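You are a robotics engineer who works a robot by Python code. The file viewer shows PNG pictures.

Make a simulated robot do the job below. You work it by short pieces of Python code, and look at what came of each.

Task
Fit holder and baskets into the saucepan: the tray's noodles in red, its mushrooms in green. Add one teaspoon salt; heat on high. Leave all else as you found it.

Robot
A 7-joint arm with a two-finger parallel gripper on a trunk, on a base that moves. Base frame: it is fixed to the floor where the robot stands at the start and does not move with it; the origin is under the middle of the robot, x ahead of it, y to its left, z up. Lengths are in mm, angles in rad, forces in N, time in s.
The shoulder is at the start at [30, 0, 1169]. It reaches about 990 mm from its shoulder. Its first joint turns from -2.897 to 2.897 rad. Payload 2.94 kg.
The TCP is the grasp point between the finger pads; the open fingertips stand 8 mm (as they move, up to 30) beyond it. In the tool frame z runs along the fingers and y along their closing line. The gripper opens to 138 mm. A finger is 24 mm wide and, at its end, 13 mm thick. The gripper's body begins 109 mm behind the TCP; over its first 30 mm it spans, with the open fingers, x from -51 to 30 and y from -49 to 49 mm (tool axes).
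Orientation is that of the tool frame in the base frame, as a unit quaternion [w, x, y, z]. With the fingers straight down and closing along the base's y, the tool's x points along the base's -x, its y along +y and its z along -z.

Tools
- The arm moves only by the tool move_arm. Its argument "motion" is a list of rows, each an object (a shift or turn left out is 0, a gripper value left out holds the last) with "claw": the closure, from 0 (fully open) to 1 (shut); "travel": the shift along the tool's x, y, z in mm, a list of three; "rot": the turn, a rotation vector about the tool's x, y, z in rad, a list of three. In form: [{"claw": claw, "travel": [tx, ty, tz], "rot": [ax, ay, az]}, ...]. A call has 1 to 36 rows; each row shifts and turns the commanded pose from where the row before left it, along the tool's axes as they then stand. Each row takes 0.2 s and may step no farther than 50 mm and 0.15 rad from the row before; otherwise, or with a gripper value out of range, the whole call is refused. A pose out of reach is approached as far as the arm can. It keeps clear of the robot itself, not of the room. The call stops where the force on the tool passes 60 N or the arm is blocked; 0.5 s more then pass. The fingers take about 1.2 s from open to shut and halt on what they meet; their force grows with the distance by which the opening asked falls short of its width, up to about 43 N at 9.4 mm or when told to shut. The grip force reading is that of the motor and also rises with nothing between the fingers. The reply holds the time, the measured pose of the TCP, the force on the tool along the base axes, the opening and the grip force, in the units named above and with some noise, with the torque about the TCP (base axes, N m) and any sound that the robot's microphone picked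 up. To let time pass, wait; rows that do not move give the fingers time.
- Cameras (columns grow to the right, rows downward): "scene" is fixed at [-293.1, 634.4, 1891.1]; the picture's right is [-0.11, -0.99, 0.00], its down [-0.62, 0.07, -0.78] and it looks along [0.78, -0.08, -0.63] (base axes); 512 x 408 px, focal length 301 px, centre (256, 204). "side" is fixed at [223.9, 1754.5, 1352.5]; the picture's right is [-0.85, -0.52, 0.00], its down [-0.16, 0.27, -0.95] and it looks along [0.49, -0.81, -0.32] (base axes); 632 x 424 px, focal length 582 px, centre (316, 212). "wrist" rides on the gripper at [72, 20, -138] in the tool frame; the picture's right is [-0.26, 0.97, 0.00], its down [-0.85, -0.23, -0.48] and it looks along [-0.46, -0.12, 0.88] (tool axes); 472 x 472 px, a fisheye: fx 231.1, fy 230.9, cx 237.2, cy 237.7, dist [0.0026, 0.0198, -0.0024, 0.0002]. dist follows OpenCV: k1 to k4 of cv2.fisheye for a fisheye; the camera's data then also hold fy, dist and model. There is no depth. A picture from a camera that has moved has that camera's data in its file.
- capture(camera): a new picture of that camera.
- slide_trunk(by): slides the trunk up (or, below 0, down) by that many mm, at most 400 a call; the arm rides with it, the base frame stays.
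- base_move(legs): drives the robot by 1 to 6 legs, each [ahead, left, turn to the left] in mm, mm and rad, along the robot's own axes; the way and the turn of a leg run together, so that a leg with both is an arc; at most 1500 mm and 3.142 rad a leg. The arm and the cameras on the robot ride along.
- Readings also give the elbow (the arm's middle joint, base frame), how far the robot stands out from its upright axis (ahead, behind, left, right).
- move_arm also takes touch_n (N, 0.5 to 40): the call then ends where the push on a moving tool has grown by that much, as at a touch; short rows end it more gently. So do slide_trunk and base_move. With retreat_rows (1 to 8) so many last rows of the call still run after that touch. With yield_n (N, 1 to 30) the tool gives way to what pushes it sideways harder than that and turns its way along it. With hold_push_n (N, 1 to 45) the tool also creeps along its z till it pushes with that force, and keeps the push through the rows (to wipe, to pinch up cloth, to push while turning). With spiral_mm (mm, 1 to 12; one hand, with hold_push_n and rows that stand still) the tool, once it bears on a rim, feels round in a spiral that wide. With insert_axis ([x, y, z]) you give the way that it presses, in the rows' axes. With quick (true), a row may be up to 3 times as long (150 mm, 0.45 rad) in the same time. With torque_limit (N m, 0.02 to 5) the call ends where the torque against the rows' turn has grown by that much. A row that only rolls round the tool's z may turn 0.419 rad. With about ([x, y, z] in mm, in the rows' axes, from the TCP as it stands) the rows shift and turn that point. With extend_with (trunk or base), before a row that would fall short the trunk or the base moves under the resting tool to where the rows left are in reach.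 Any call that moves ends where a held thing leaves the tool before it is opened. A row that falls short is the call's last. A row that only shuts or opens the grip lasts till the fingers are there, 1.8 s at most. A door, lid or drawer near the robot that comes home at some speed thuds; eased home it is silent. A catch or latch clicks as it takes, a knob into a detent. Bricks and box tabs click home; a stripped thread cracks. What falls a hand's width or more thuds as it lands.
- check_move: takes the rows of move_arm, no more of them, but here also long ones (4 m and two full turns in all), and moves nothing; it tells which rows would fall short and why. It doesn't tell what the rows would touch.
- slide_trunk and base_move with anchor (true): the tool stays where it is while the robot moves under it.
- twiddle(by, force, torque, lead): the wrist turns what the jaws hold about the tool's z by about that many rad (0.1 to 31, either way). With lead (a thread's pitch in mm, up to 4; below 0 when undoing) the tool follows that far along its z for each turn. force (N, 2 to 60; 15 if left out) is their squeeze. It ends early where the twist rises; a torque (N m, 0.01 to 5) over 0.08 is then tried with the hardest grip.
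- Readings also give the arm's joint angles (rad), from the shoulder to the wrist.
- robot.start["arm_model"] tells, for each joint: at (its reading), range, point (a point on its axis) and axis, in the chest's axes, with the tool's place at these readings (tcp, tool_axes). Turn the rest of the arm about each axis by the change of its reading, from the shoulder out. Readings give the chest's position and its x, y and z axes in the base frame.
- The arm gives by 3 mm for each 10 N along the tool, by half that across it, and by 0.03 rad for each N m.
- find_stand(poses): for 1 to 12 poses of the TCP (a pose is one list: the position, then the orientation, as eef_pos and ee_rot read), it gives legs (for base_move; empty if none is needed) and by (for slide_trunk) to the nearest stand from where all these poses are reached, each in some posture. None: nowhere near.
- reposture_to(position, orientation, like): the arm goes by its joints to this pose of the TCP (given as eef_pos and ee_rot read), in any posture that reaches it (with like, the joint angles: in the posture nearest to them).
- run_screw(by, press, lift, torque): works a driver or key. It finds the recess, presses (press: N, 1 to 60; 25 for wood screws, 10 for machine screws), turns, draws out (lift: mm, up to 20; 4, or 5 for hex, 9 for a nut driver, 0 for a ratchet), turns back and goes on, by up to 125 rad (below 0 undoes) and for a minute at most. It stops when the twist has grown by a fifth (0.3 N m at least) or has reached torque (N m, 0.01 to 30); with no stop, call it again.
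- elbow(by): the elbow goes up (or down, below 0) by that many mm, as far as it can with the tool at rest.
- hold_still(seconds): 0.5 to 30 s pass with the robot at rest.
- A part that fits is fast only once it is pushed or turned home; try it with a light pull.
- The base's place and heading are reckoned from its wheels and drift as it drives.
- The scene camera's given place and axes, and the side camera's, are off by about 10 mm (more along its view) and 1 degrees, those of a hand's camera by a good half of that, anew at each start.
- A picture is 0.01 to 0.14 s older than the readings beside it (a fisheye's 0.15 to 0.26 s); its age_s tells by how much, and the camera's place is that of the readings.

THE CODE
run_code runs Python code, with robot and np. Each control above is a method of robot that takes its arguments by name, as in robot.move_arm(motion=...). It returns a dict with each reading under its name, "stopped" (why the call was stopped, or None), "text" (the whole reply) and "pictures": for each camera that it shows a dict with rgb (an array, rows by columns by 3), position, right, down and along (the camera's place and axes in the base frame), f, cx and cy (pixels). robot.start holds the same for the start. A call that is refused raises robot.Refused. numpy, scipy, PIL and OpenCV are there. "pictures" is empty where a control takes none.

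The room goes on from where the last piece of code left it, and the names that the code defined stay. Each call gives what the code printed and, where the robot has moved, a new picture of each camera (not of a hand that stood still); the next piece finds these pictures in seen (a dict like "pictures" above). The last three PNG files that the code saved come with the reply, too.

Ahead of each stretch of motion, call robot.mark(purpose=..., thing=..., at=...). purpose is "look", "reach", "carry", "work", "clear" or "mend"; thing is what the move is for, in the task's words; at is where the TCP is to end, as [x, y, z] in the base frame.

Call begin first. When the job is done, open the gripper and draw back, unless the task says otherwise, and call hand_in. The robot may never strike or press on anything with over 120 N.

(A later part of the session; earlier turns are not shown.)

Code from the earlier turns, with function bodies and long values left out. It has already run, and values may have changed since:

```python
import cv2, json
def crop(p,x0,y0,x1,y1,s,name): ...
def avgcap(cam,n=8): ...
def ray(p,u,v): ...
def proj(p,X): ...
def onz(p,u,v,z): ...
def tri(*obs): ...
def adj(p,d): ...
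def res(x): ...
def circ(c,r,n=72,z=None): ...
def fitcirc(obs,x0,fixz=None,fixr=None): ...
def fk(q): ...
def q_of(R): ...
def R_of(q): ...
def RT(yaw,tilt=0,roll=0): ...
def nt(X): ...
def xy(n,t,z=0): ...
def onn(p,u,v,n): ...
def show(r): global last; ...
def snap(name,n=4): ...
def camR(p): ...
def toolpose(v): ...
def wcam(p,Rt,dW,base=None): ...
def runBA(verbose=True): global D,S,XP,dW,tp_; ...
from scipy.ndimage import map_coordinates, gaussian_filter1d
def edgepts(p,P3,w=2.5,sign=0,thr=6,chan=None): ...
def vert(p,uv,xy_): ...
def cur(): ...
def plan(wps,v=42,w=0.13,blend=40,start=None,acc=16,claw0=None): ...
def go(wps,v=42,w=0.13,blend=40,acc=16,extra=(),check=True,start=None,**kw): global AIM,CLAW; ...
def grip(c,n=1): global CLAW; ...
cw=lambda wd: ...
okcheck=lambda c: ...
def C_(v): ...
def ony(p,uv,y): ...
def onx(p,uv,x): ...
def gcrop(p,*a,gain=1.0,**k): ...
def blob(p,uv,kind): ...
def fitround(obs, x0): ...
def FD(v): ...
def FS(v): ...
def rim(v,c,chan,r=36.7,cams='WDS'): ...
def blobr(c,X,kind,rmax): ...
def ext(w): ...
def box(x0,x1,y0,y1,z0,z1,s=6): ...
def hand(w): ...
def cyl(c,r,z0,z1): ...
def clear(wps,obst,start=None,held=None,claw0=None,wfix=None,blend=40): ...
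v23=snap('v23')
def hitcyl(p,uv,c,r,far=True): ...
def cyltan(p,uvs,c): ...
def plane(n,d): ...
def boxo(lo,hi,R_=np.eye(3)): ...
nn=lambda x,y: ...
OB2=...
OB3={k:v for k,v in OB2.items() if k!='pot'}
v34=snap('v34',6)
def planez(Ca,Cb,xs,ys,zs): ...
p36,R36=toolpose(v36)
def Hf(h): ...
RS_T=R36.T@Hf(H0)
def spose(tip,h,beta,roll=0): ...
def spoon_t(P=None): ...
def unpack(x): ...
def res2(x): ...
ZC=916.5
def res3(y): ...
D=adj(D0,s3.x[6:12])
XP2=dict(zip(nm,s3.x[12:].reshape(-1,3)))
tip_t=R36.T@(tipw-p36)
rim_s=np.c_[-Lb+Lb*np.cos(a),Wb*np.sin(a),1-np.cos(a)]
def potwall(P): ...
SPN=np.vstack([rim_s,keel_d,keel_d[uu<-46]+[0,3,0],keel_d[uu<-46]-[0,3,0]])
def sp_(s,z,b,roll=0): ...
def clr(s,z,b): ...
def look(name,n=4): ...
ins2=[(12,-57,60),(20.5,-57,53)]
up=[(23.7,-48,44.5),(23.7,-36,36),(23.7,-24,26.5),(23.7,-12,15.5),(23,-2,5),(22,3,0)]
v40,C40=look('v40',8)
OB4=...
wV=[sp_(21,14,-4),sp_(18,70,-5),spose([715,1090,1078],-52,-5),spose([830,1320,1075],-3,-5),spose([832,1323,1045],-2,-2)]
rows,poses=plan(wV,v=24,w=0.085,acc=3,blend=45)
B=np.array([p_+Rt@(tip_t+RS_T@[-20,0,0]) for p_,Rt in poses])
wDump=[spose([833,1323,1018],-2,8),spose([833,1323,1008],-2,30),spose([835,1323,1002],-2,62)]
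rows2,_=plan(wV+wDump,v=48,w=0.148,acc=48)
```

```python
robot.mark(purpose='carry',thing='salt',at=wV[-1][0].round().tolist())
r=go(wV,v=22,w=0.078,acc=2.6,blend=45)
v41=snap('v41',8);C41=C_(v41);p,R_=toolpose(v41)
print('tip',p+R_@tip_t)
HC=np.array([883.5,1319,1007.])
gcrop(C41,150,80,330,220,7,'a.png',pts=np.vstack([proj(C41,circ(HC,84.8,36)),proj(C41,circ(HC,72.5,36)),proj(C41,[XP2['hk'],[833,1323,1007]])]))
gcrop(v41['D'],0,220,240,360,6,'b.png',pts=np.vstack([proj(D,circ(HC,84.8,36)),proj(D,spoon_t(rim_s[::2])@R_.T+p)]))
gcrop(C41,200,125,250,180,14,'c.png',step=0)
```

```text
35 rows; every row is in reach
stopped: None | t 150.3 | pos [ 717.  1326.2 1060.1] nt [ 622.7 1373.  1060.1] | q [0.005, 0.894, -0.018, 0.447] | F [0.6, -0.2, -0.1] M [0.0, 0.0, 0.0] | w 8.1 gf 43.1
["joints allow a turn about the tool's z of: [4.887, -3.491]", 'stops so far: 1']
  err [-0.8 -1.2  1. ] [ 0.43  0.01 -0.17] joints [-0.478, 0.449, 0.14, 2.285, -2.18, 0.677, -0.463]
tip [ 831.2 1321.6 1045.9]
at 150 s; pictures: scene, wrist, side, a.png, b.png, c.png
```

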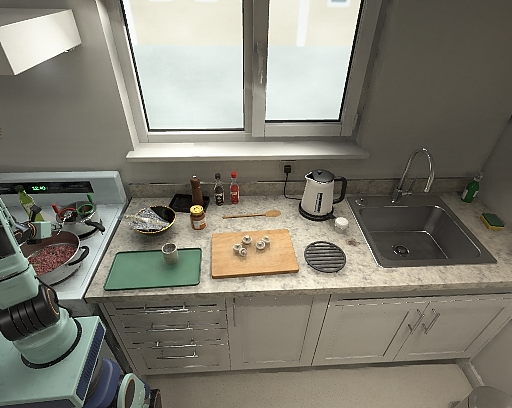

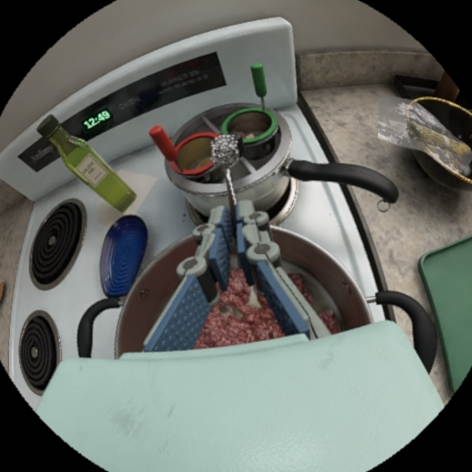

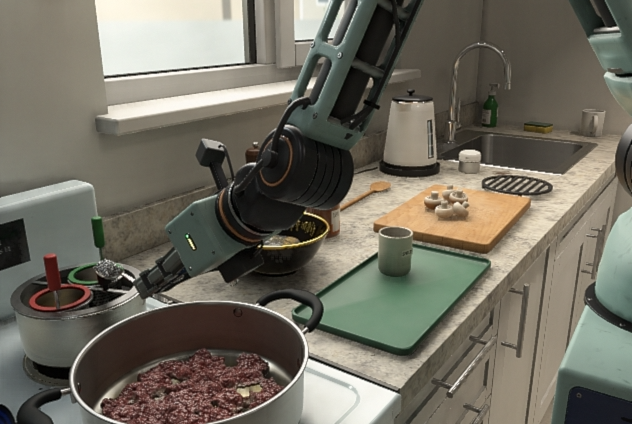

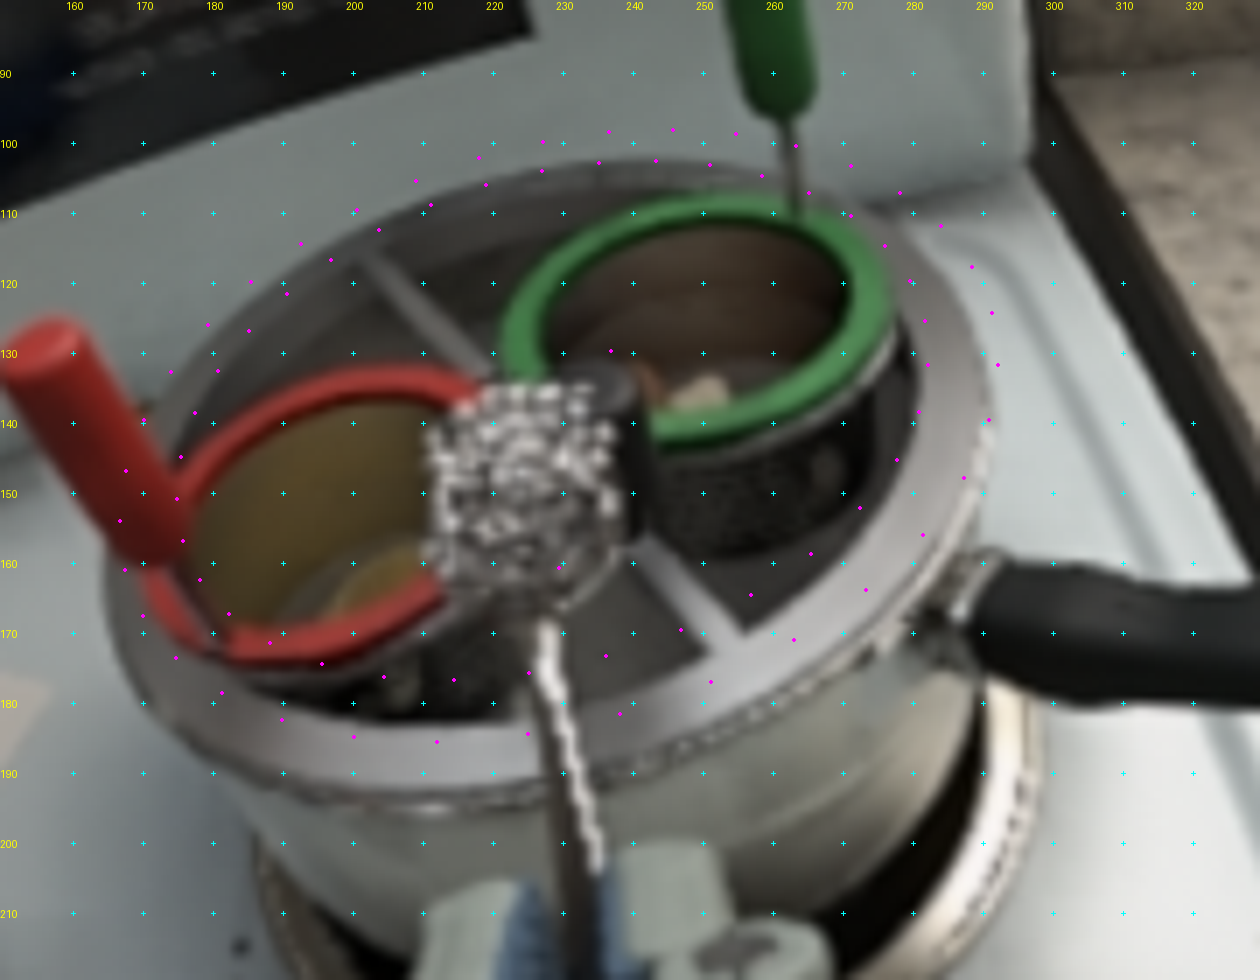

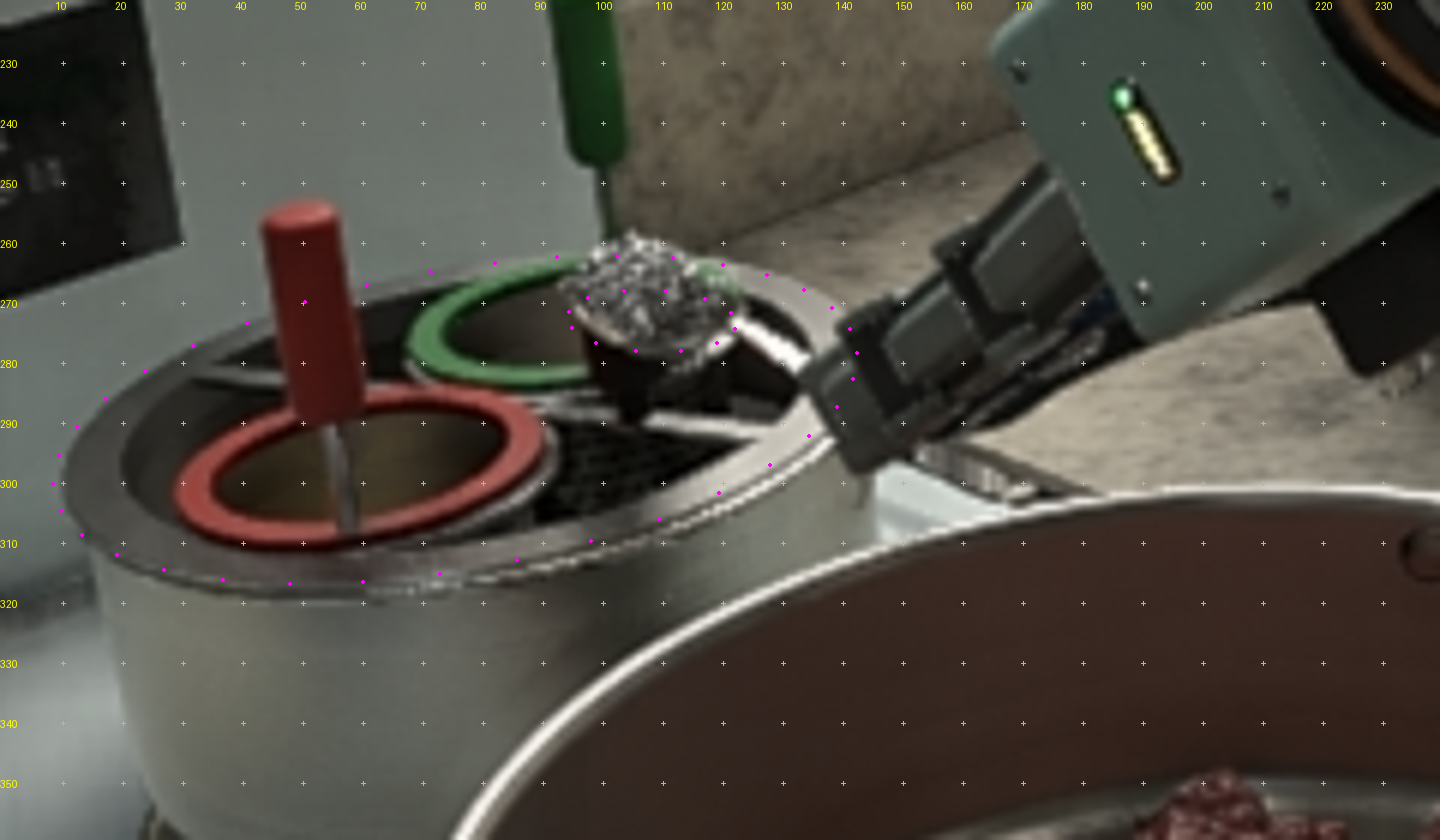

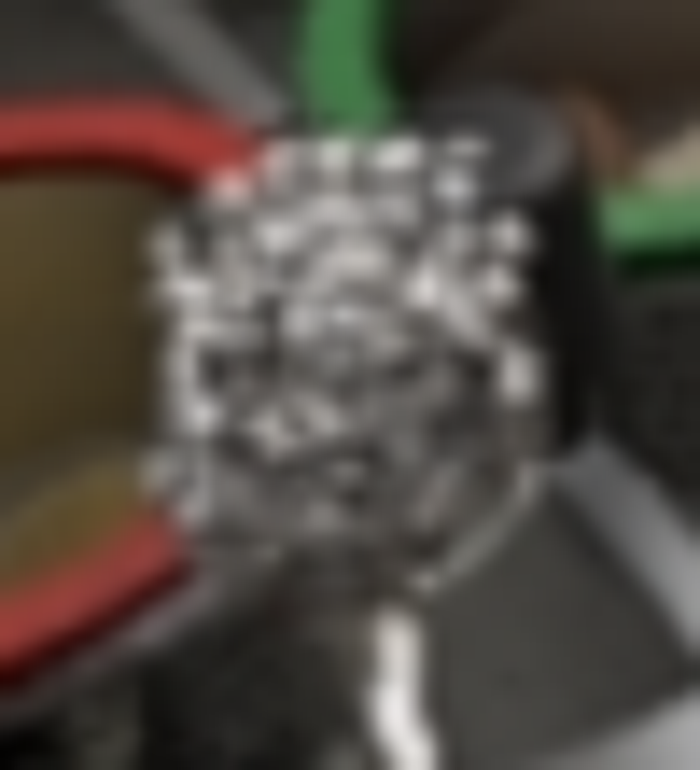

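```python
hol41=[(164.3,164),(167.5,148),(180,130),(200,113.5),(222,105),(245,102.3),(268,106),(284,119),(291,138),(286.5,156),(272,171),(250,184),(215,192),(190,189.5),(172,180)]
f=fitcirc([(C41,hol41)],[*HC,85],fixz=1006.5);f2=fitcirc([(C41,hol41)],[*HC,84.8],fixr=84.8);print(f,f2)
holD41=[(10,299),(20,285),(45,272.5),(60,268),(134,267.5),(143.5,279.5),(130,298),(100,310),(60,316.5),(25,314)]
print('D',fitcirc([(D,holD41)],[*HC,85],fixz=1006.5),'both',fitcirc([(C41,hol41),(D,holD41)],[*HC,85]))
# earlier views with the new mount
print('v23',fitcirc([(C_(v23),[(170,110),(175,75),(178,153),(200,181),(260,203),(300,198),(345,170),(370,125),(371,90),(290,10)])],[*HC,85],fixr=84.8))
print('knob',onz(C41,234.5,134.5,1038.5),tri((C41,234.5,134.5),(D,103,267)),'bar',onz(C41,253.5,171.7,1006.5),onz(C41,201,116.5,1006.5))
print('red',onz(C41,156,129,1083),'green',onz(C41,256.5,65.5,1083))
Dz=avgcap('side',12)[0]
bc=p+R_@(tip_t+RS_T@[-20,0,1])
gcrop(Dz,85,248,135,292,20,'a.png',step=0,gain=1.4,pts=np.vstack([proj(D,spoon_t(rim_s)@R_.T+p),proj(D,[bc+[0,0,h] for h in (-7,0,5,10,15)])]))
```

```text
(array([ 873.6, 1322.5, 1007. ,   83.8]), np.float64(0.5856882838790952)) (array([ 876.3, 1322.7, 1004.2,   84.8]), np.float64(0.5856885395071708))
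D (array([ 881.8, 1318. , 1007. ,   84.9]), np.float64(0.3135838058844152)) both (array([ 871. , 1322.8, 1010.3,   83.1]), np.float64(1.0541804939522357))
v23 (array([ 881.4, 1316.6, 1010.2,   85. ]), np.float64(0.7766714319820989))
knob [ 838.6 1308.4 1038.5] (array([ 835.8, 1308.8, 1042.3]), array([1.2, 1.2])) bar [ 806.7 1300.  1006.5] [ 943.5 1348.8 1006.5]
red [ 832.3 1378.2 1083. ] green [ 900.4 1261.  1083. ]
at 150 s; pictures: a.png
```

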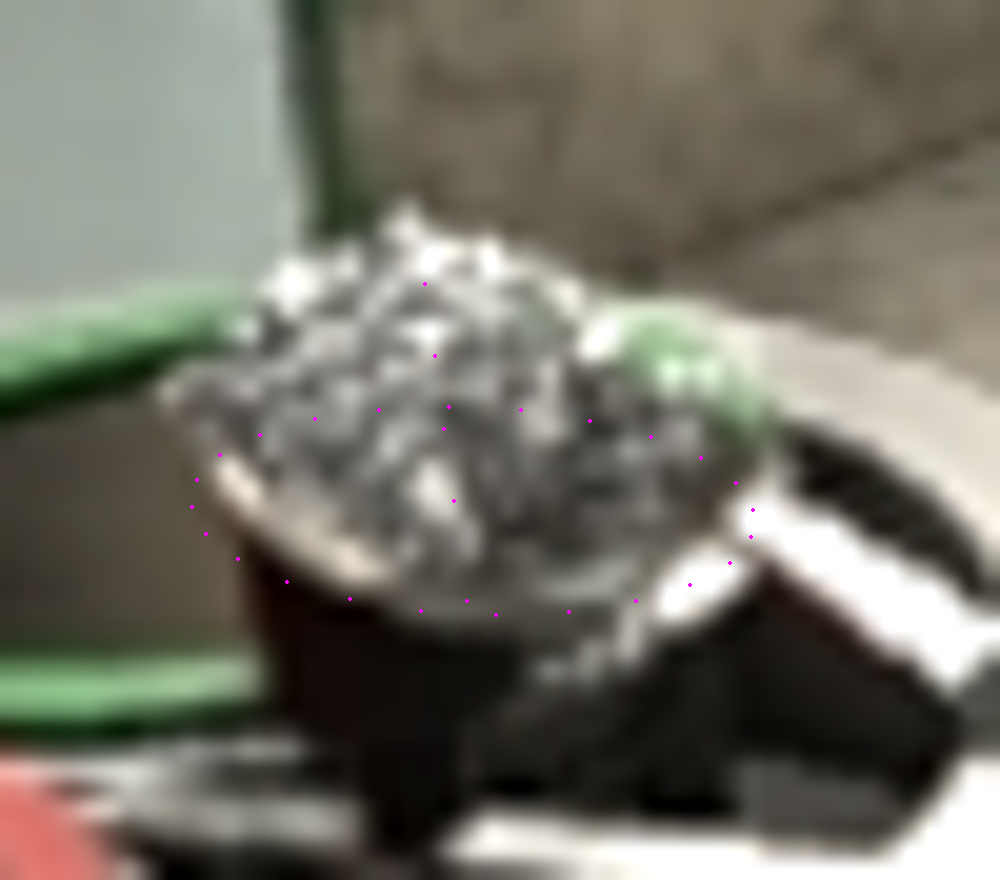

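```python
HC=np.array([874.5,1322.5,1006.5])
OB4['hk']=cyl([837,1308.6],9,1000,1041);OB4['rh']=cyl([835,1380],7,1000,1085)
def ringo(c,r0,r1,z0,z1):
    def f(P):
        rr=np.hypot(P[:,0]-c[0],P[:,1]-c[1]);dr=np.maximum(r0-rr,rr-r1);dz=np.maximum(z0-P[:,2],P[:,2]-z1)
        return np.hypot(np.maximum(dr,0),np.maximum(dz,0))+np.minimum(np.maximum(dr,dz),0)
    return f
OB4['flange']=ringo(HC,72,86,900,1008);OB4['redb']=cyl(HC+[-12.5,36.5,0],37.5,900,1014)
TT=np.array([825,1326.5,0])
wD1=[spose(TT+[0,0,1025],-2,3),spose(TT+[0,0,1016],-2,14)]
wD2=[spose(TT+[0,0,1009],-2,27),spose(TT+[0.5,0,1004],-2,42),spose(TT+[2,0,1001],-2,62)]
print(clear(wD1+wD2,OB4,held=spoon_t(SPN),wfix=8,blend=8))
robot.mark(purpose='work',thing='salt',at=wD2[-1][0].round().tolist())
r=go(wD1,v=5,w=0.04,acc=2,blend=8)
def look2(name):
    v=snap(name,6);c=C_(v);p_,Rt=toolpose(v);print('tip',p_+Rt@tip_t)
    gcrop(c,150,80,310,220,7,'a.png',pts=np.vstack([proj(c,circ(HC,84.8,36)),proj(c,circ(HC,72.5,36))]))
    gcrop(v['D'],40,230,190,340,9,'b.png',step=0,gain=1.3)
    return v,c
v42,C42=look2('v42')
```

```text
{'pot': (389.6, 'body', 0.0), 'bowl': (256.8, 'held', 0.0), 'bag': (182.0, 'held', 0.0), 'panh': (117.9, 'fingers', 0.0), 'panh2': (73.3, 'held', 0.0), 'big': (15.8, 'fingers', 0.07), 'bigh': (64.4, 'body', 0.0), 'rh': (35.6, 'held', 0.98), 'gh': (102.4, 'held', 0.0), 'hk': (3.6, 'held', 0.0), 'jar': (509.5, 'fingers', 0.98), 'flange': (3.2, 'held', 0.48), 'redb': (6.3, 'held', 0.98)}
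10 rows; every row is in reach
stopped: None | t 152.6 | pos [ 717.1 1331.4 1060.7] nt [ 622.5 1378.2 1060.7] | q [0.004, 0.949, -0.015, 0.315] | F [0.5, 0.5, -0.3] M [0.03, 0.03, 0.0] | w 8.1 gf 43.5
["joints allow a turn about the tool's z of: [6.283, -1.745]", 'stops so far: 1']
  err [-0.7  0.8 -0.2] [0.12 0.39 0.19] joints [-0.445, 0.394, 0.099, 2.108, -1.382, 0.367, -1.318]
tip [ 824.  1327.9 1015. ]
at 153 s; pictures: scene, wrist, side, a.png, b.png
```

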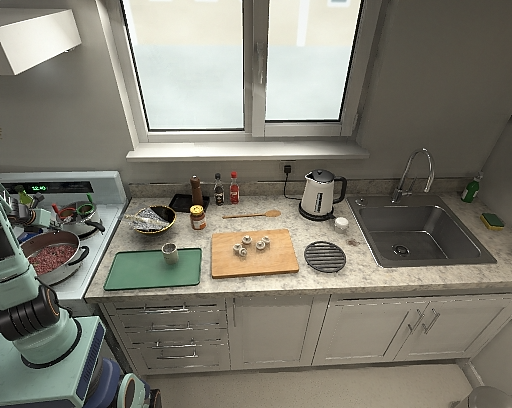

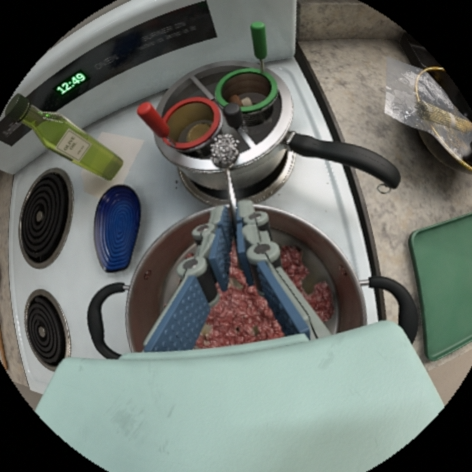

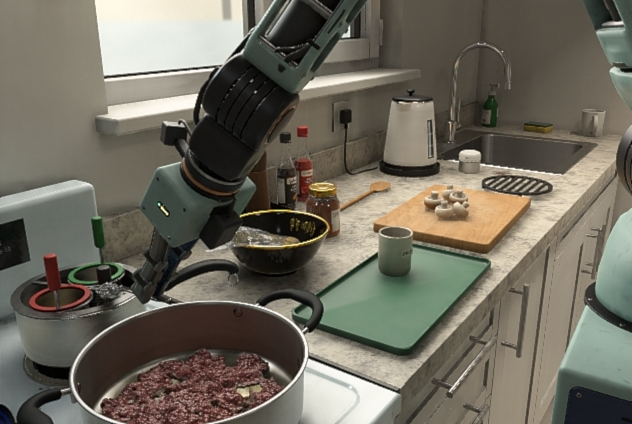

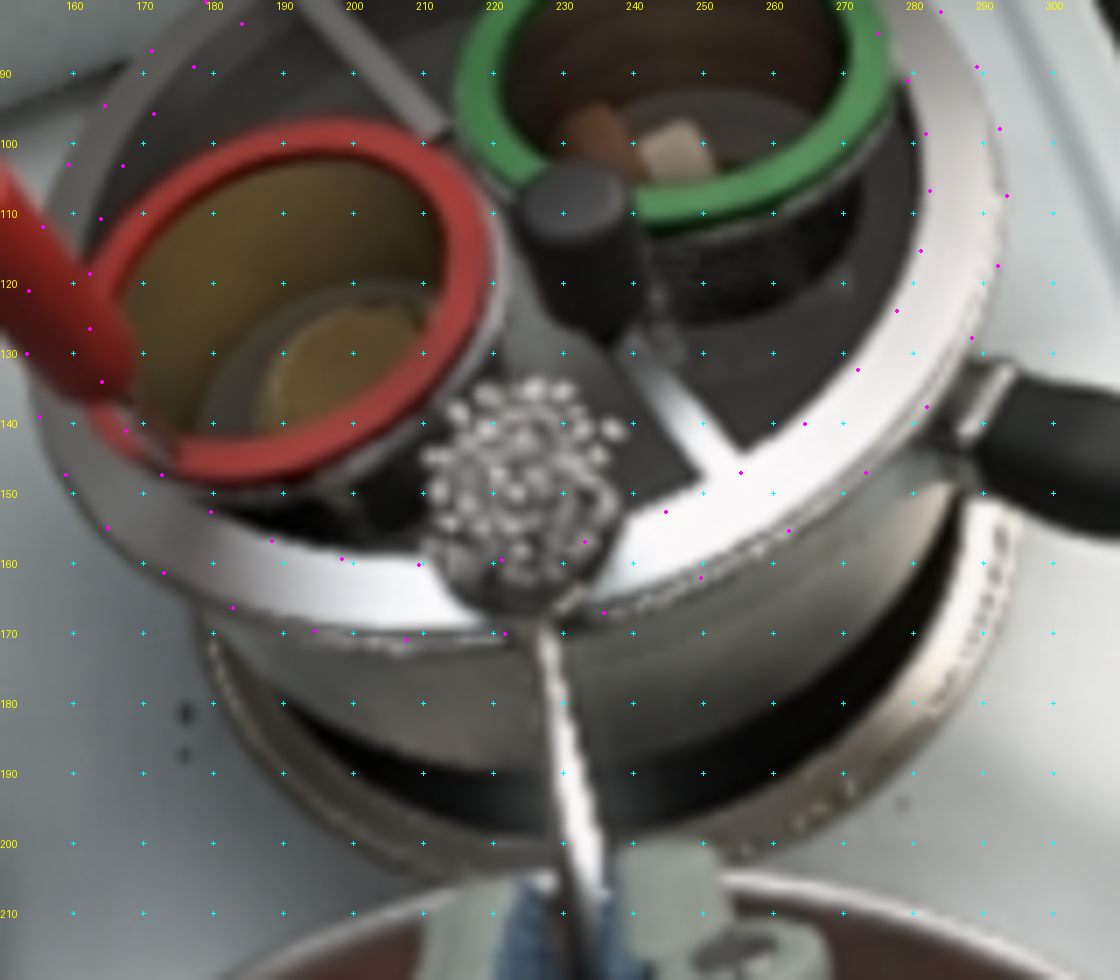

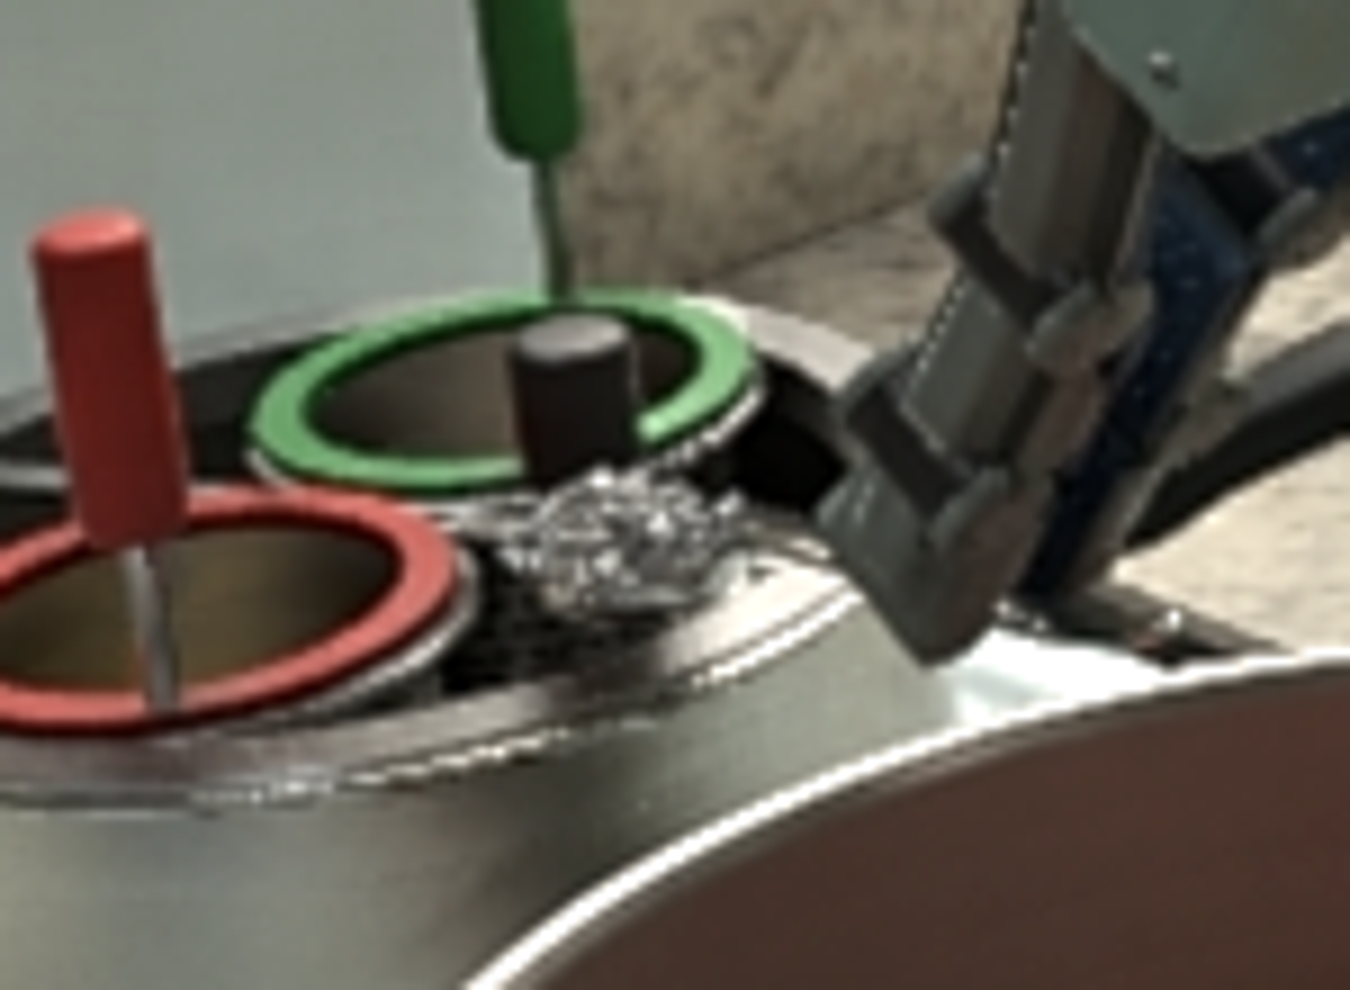

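```python
HC=np.array([876.5,1322.7,1006.5]);TT=np.array([828,1326.5,0])
wD2=[spose(TT+[0,0,1009],-2,27),spose(TT+[0,0,1004],-2,42),spose(TT+[0.5,0,1002.5],-2,52),spose(TT+[1,0,1001],-2,62)]
r=go(wD2,v=5,w=0.042,acc=2,blend=8)
v43,C43=look2('v43')
```

```text
22 rows; every row is in reach
stopped: None | t 158.0 | pos [ 791.7 1328.8 1111.2] nt [ 697.1 1380.8 1111.2] | q [0.002, 0.996, -0.017, -0.093] | F [-0.4, -1.5, -0.2] M [-0.03, 0.0, -0.01] | w 8.1 gf 43.1
["joints allow a turn about the tool's z of: [5.934, -0.349]", 'stops so far: 1']
  err [ 0.9  0.5 -0.1] [-0.51 -0.29  0.09] joints [-0.098, 1.012, 0.564, 0.757, -0.389, 1.627, -2.628]
tip [ 830.5 1326.  1001.1]
at 159 s; pictures: scene, wrist, side, a.png, b.png
```

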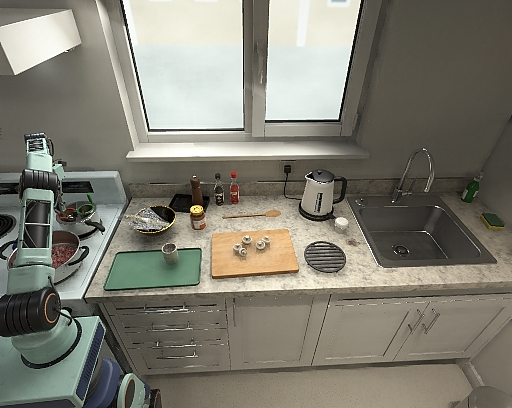

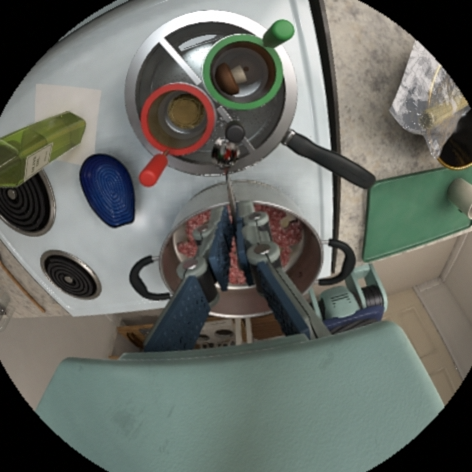

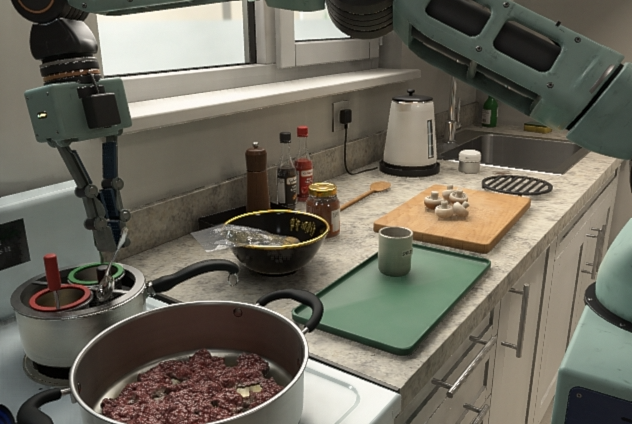

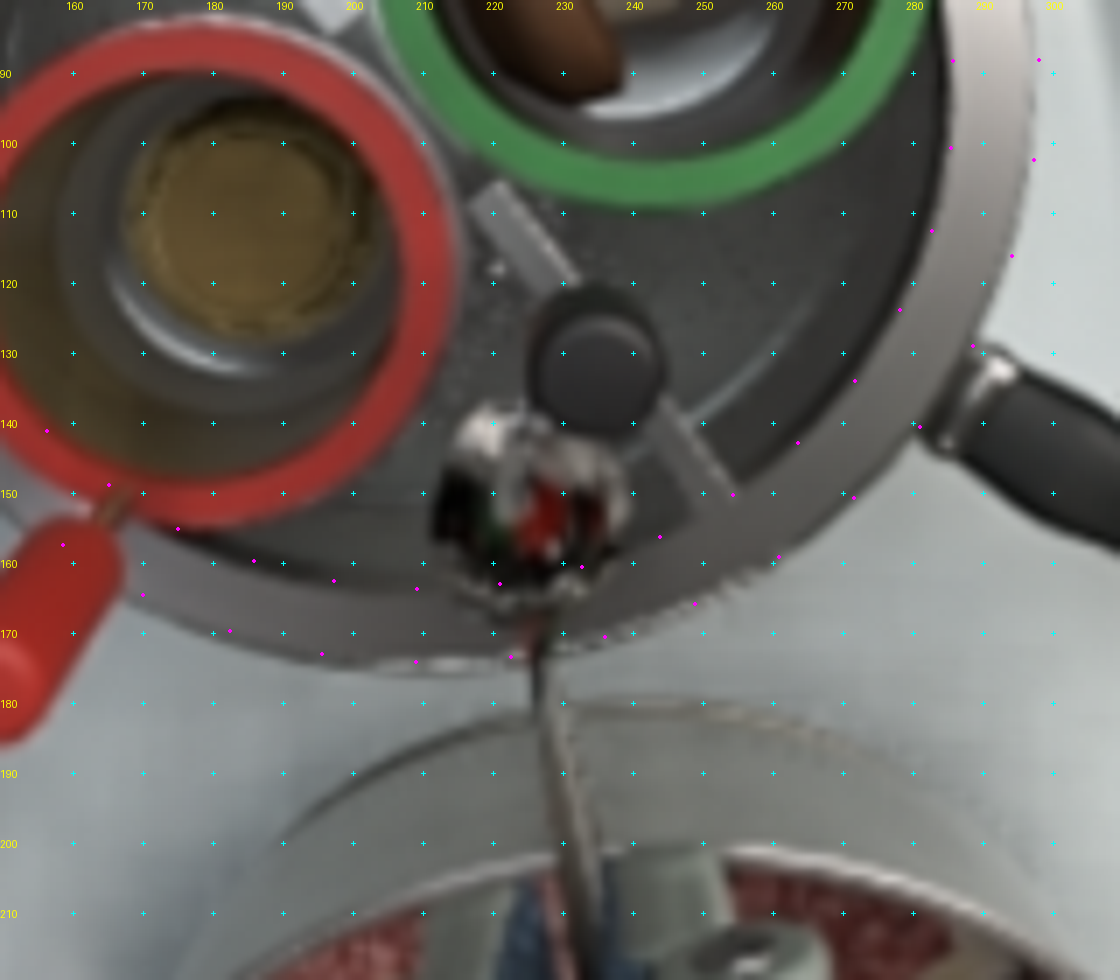

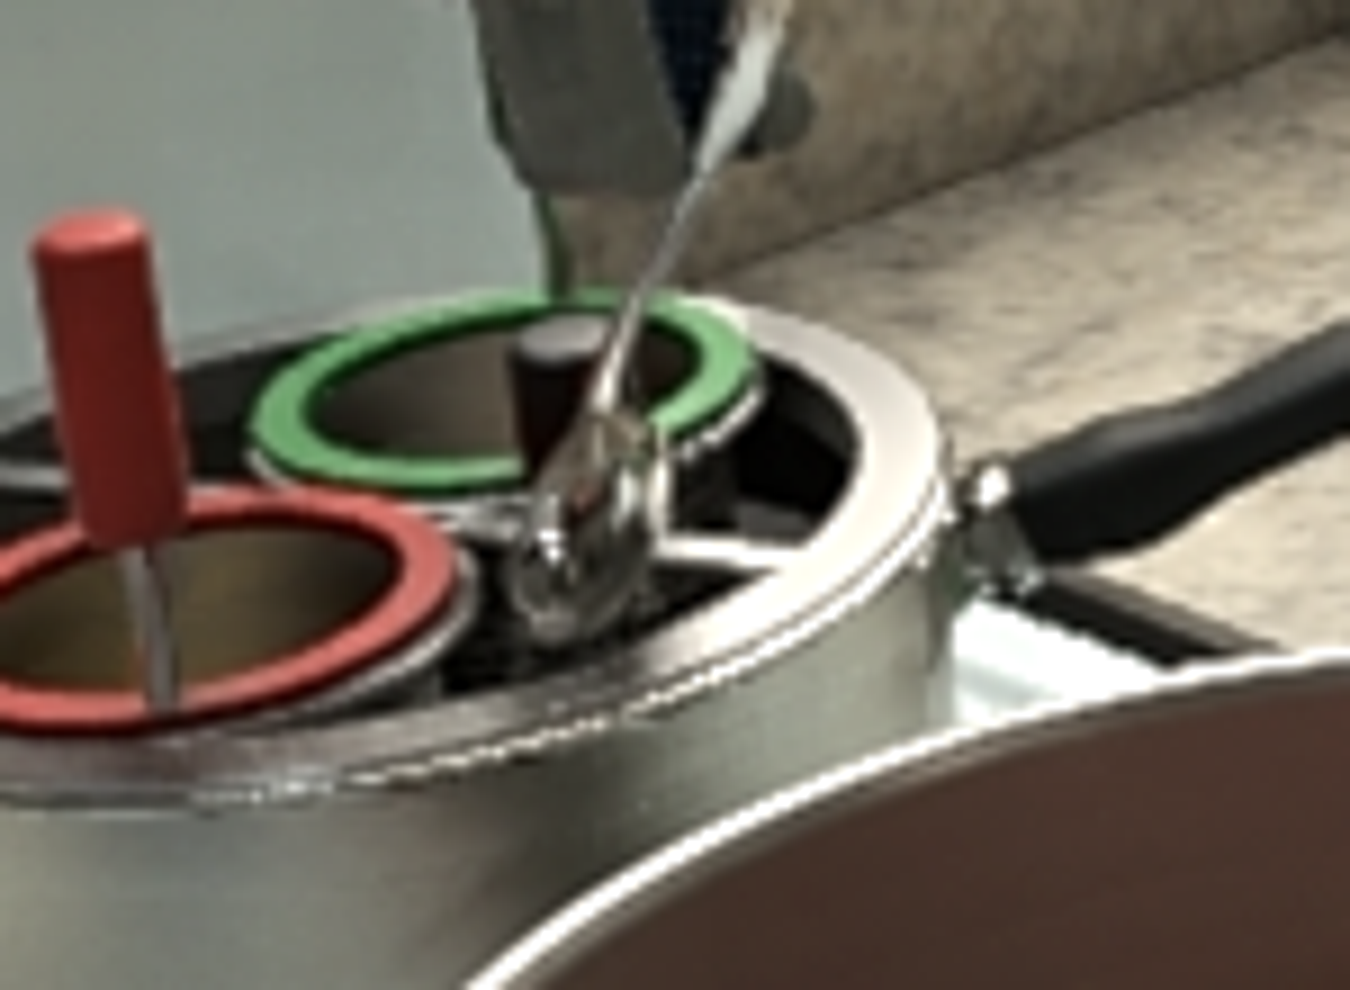

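```python
gcrop(C43,200,125,250,180,14,'c.png',step=0,gain=1.3)
sh=np.array([27,213,0.])
wW=[spose(TT+[-14,0,1048],-4,52),spose([745,1130,1085],-35,35),spose([725,760,1075],-75,15),(p36+sh+[0,20,112],R36)]
OB5={**OB4,**{k:v for k,v in OB3.items() if k.startswith('wm') or k in('board','kettle','trivet','mill')}}
print(clear(wW,OB5,held=spoon_t(SPN),wfix=8))
robot.mark(purpose='carry',thing='teaspoon',at=p36.round().tolist())
r=go(wW,v=44,w=0.135,acc=9)
r=robot.base_move(legs=[[-23,-75,0],[-4,-138,0]]);show(r);print(r['robot x, y, heading'])
v44=snap('v44',6);C44=C_(v44)
gcrop(C44,190,115,260,190,12,'b.png',step=0)
def rect(c,xs,ys,z=ZC):
    X,Y=np.meshgrid(xs,ys);q=proj(c,np.c_[X.ravel(),Y.ravel(),np.full(X.size,z)]);g=map_coordinates(c['rgb'].mean(2),[q[:,1],q[:,0]],order=1).reshape(X.shape).astype(np.float32)
    return cv2.GaussianBlur(g,(0,0),1.3)-cv2.GaussianBlur(g,(0,0),7)
def drift(ca,cb,x0,x1,y0,y1,m=25):
    T=rect(ca,np.arange(x0,x1,1.),np.arange(y0,y1,1.));I=rect(cb,np.arange(x0-m,x1+m,1.),np.arange(y0-m,y1+m,1.))
    s=cv2.matchTemplate(I,T,cv2.TM_CCOEFF_NORMED);j,i=np.unravel_index(s.argmax(),s.shape);return int(i-m),int(j-m),round(float(s.max()),2)
C34=C_(v34)
print(drift(C34,C44,730,800,170,250),drift(C34,C44,600,700,50,110))
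```

```text
{'pot': (101.4, 'fingers', 0.6), 'bowl': (78.5, 'held', 0.47), 'bag': (71.5, 'held', 0.31), 'panh': (44.0, 'held', 0.19), 'panh2': (37.9, 'held', 0.14), 'big': (48.8, 'held', 0.0), 'bigh': (118.3, 'fingers', 0.23), 'rh': (35.4, 'held', 0.0), 'gh': (103.8, 'held', 0.0), 'hk': (4.9, 'held', 0.0), 'jar': (86.4, 'held', 0.61), 'flange': (14.7, 'held', 0.0), 'redb': (5.0, 'held', 0.0), 'mill': (207.7, 'body', 0.95), 'wm0': (58.4, 'fingers', 0.99), 'wm1': (58.3, 'fingers', 0.95), 'wm2': (74.9, 'fingers', 0.99), 'wm3': (80.7, 'fingers', 0.89), 'wm4': (102.2, 'fingers', 0.91), 'board': (88.6, 'fingers', 0.99), 'kettle': (161.8, 'held', 0.99), 'trivet': (169.3, 'held', 0.99)}
26 rows; every row is in reach
stopped: None | t 164.8 | pos [ 737.7  503.7 1051. ] nt [ 700.8  553.9 1051. ] | q [-0.307, -0.635, 0.642, -0.3] | F [-0.6, 1.2, 0.5] M [0.01, -0.01, -0.02] | w 8.1 gf 42.8
["joints allow a turn about the tool's z of: [5.236, -1.396]", 'stops so far: 1']
  err [ 0.5 -1.2 -3.2] [ 0.29  0.26 -0.02] joints [0.618, 1.152, -0.108, 0.845, -0.901, 0.785, -1.646]
stopped: None | t 167.9 | pos [ 712.2  300.1 1052.4] nt [ 689.5  349.  1052.4] | q [-0.306, -0.636, 0.641, -0.301] | F [-0.1, 0.8, -0.5] M [0.01, 0.01, -0.01] | w 8.1 gf 43.2
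[150.7, 922.2, 0.009]
(-1, -14, 0.61) (3, 2, 0.9)
at 168 s; pictures: scene, wrist, side, c.png, b.png
```

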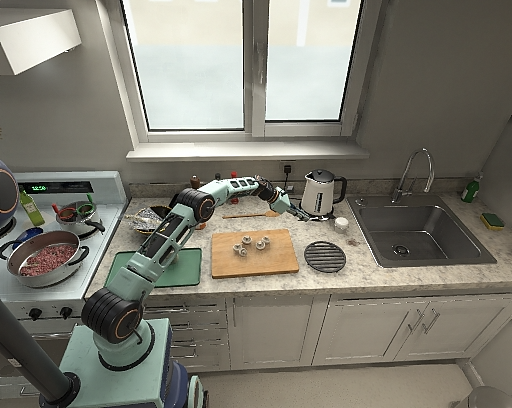

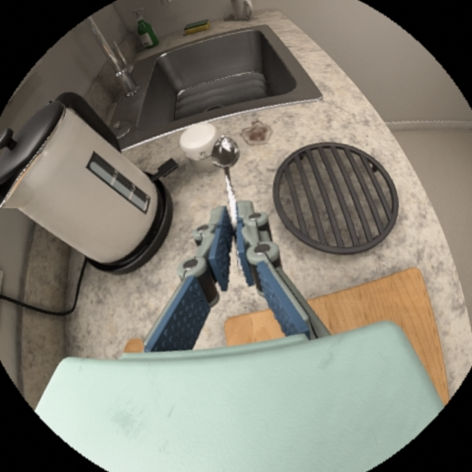

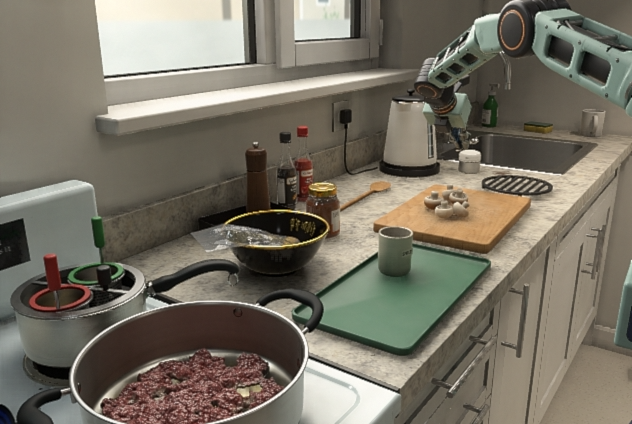

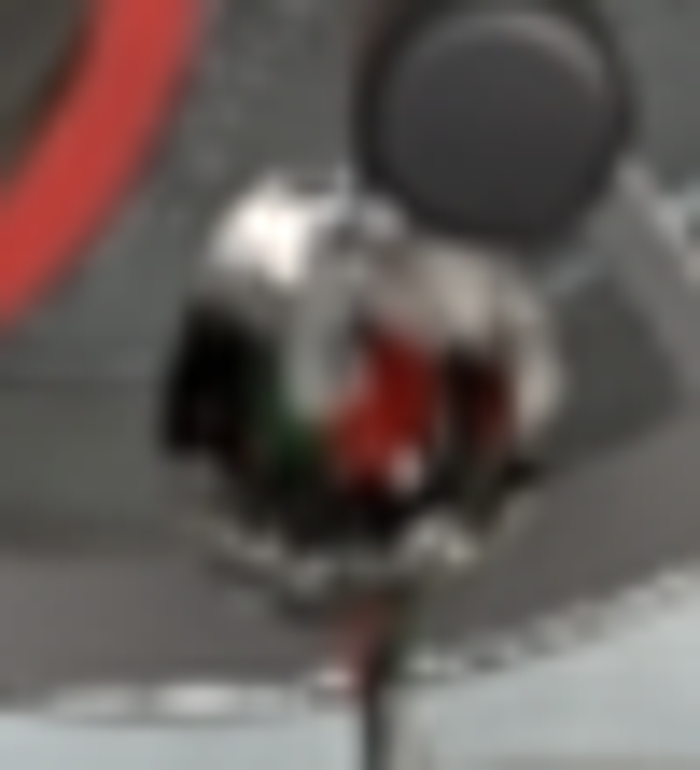

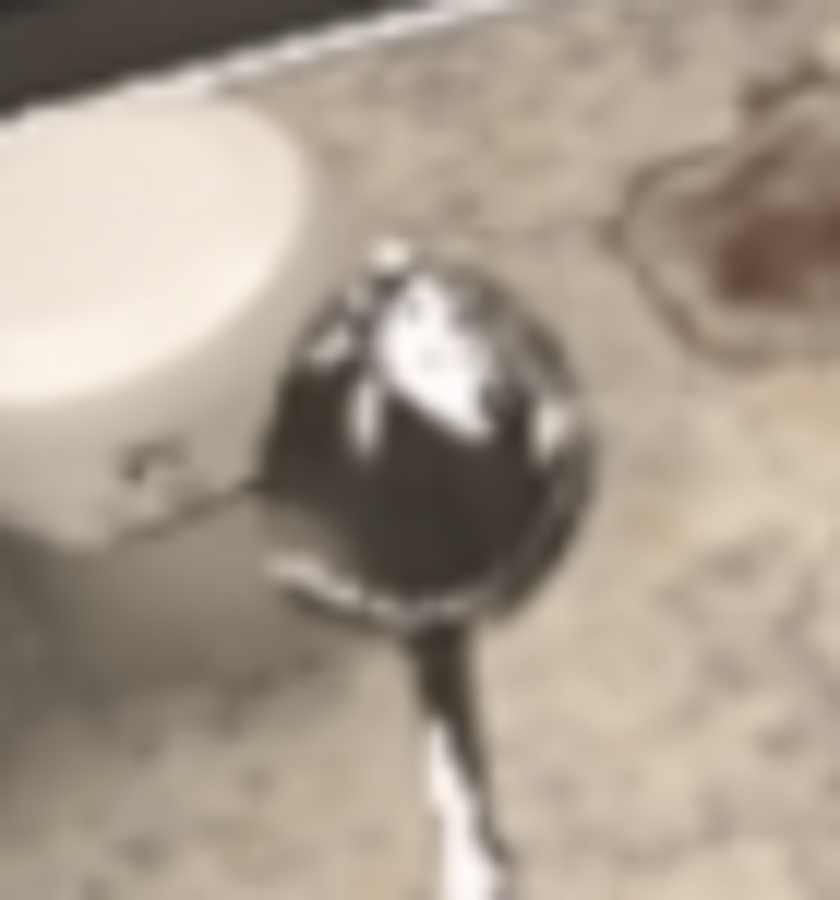

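```python
Pb=p36+[3,2,0]
r=go([(Pb+[0,0,45],R36),(Pb+[0,0,9],R36)],v=28,acc=10)
p,R_=cur()
r=go([([Pb[0],Pb[1],Pb[2]-4],R36)],v=2.2,acc=3,touch_n=2.5)
v45=snap('v45',3);C45=C_(v45)
gcrop(C45,180,130,300,310,5,'a.png')
gcrop(v45['D'],410,130,510,220,9,'b.png')
```

```text
7 rows; every row is in reach
stopped: None | t 169.6 | pos [714.  275.7 952.4] nt [693.  324.8 952.4] | q [-0.305, -0.634, 0.642, -0.305] | F [0.5, -0.5, 0.0] M [0.02, -0.02, 0.0] | w 8.1 gf 43.4
["joints allow a turn about the tool's z of: [4.887, -1.396]", 'stops so far: 1']
  err [1.  0.8 0.5] [ 0.03 -0.25  0.04] joints [0.651, 1.41, -0.127, 0.613, -0.901, 0.749, -1.616]
7 rows; every row is in reach
stopped: stopped in row 7: the force on the tool changed by as much as was asked; the commanded pose now lies on the row's line, as far along as the tool got | t 171.7 | pos [713.6 273.7 941.2] nt [692.8 322.8 941.2] | q [-0.309, -0.634, 0.641, -0.302] | F [-0.4, 0.3, 0.4] M [-0.06, 0.01, 0.02] | w 8.1 gf 43.0
["joints allow a turn about the tool's z of: [4.887, -1.396]", 'stops so far: 1', "stopped in row 7: the force on the tool changed by as much as was asked; the commanded pose now lies on the row's line, as far along as the tool got"]
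  err [ 0.2 -1.1  2.7] [-0.16  0.29 -0.06] joints [0.653, 1.442, -0.129, 0.578, -0.899, 0.757, -1.625]
at 172 s; pictures: scene, wrist, side, a.png, b.png
```

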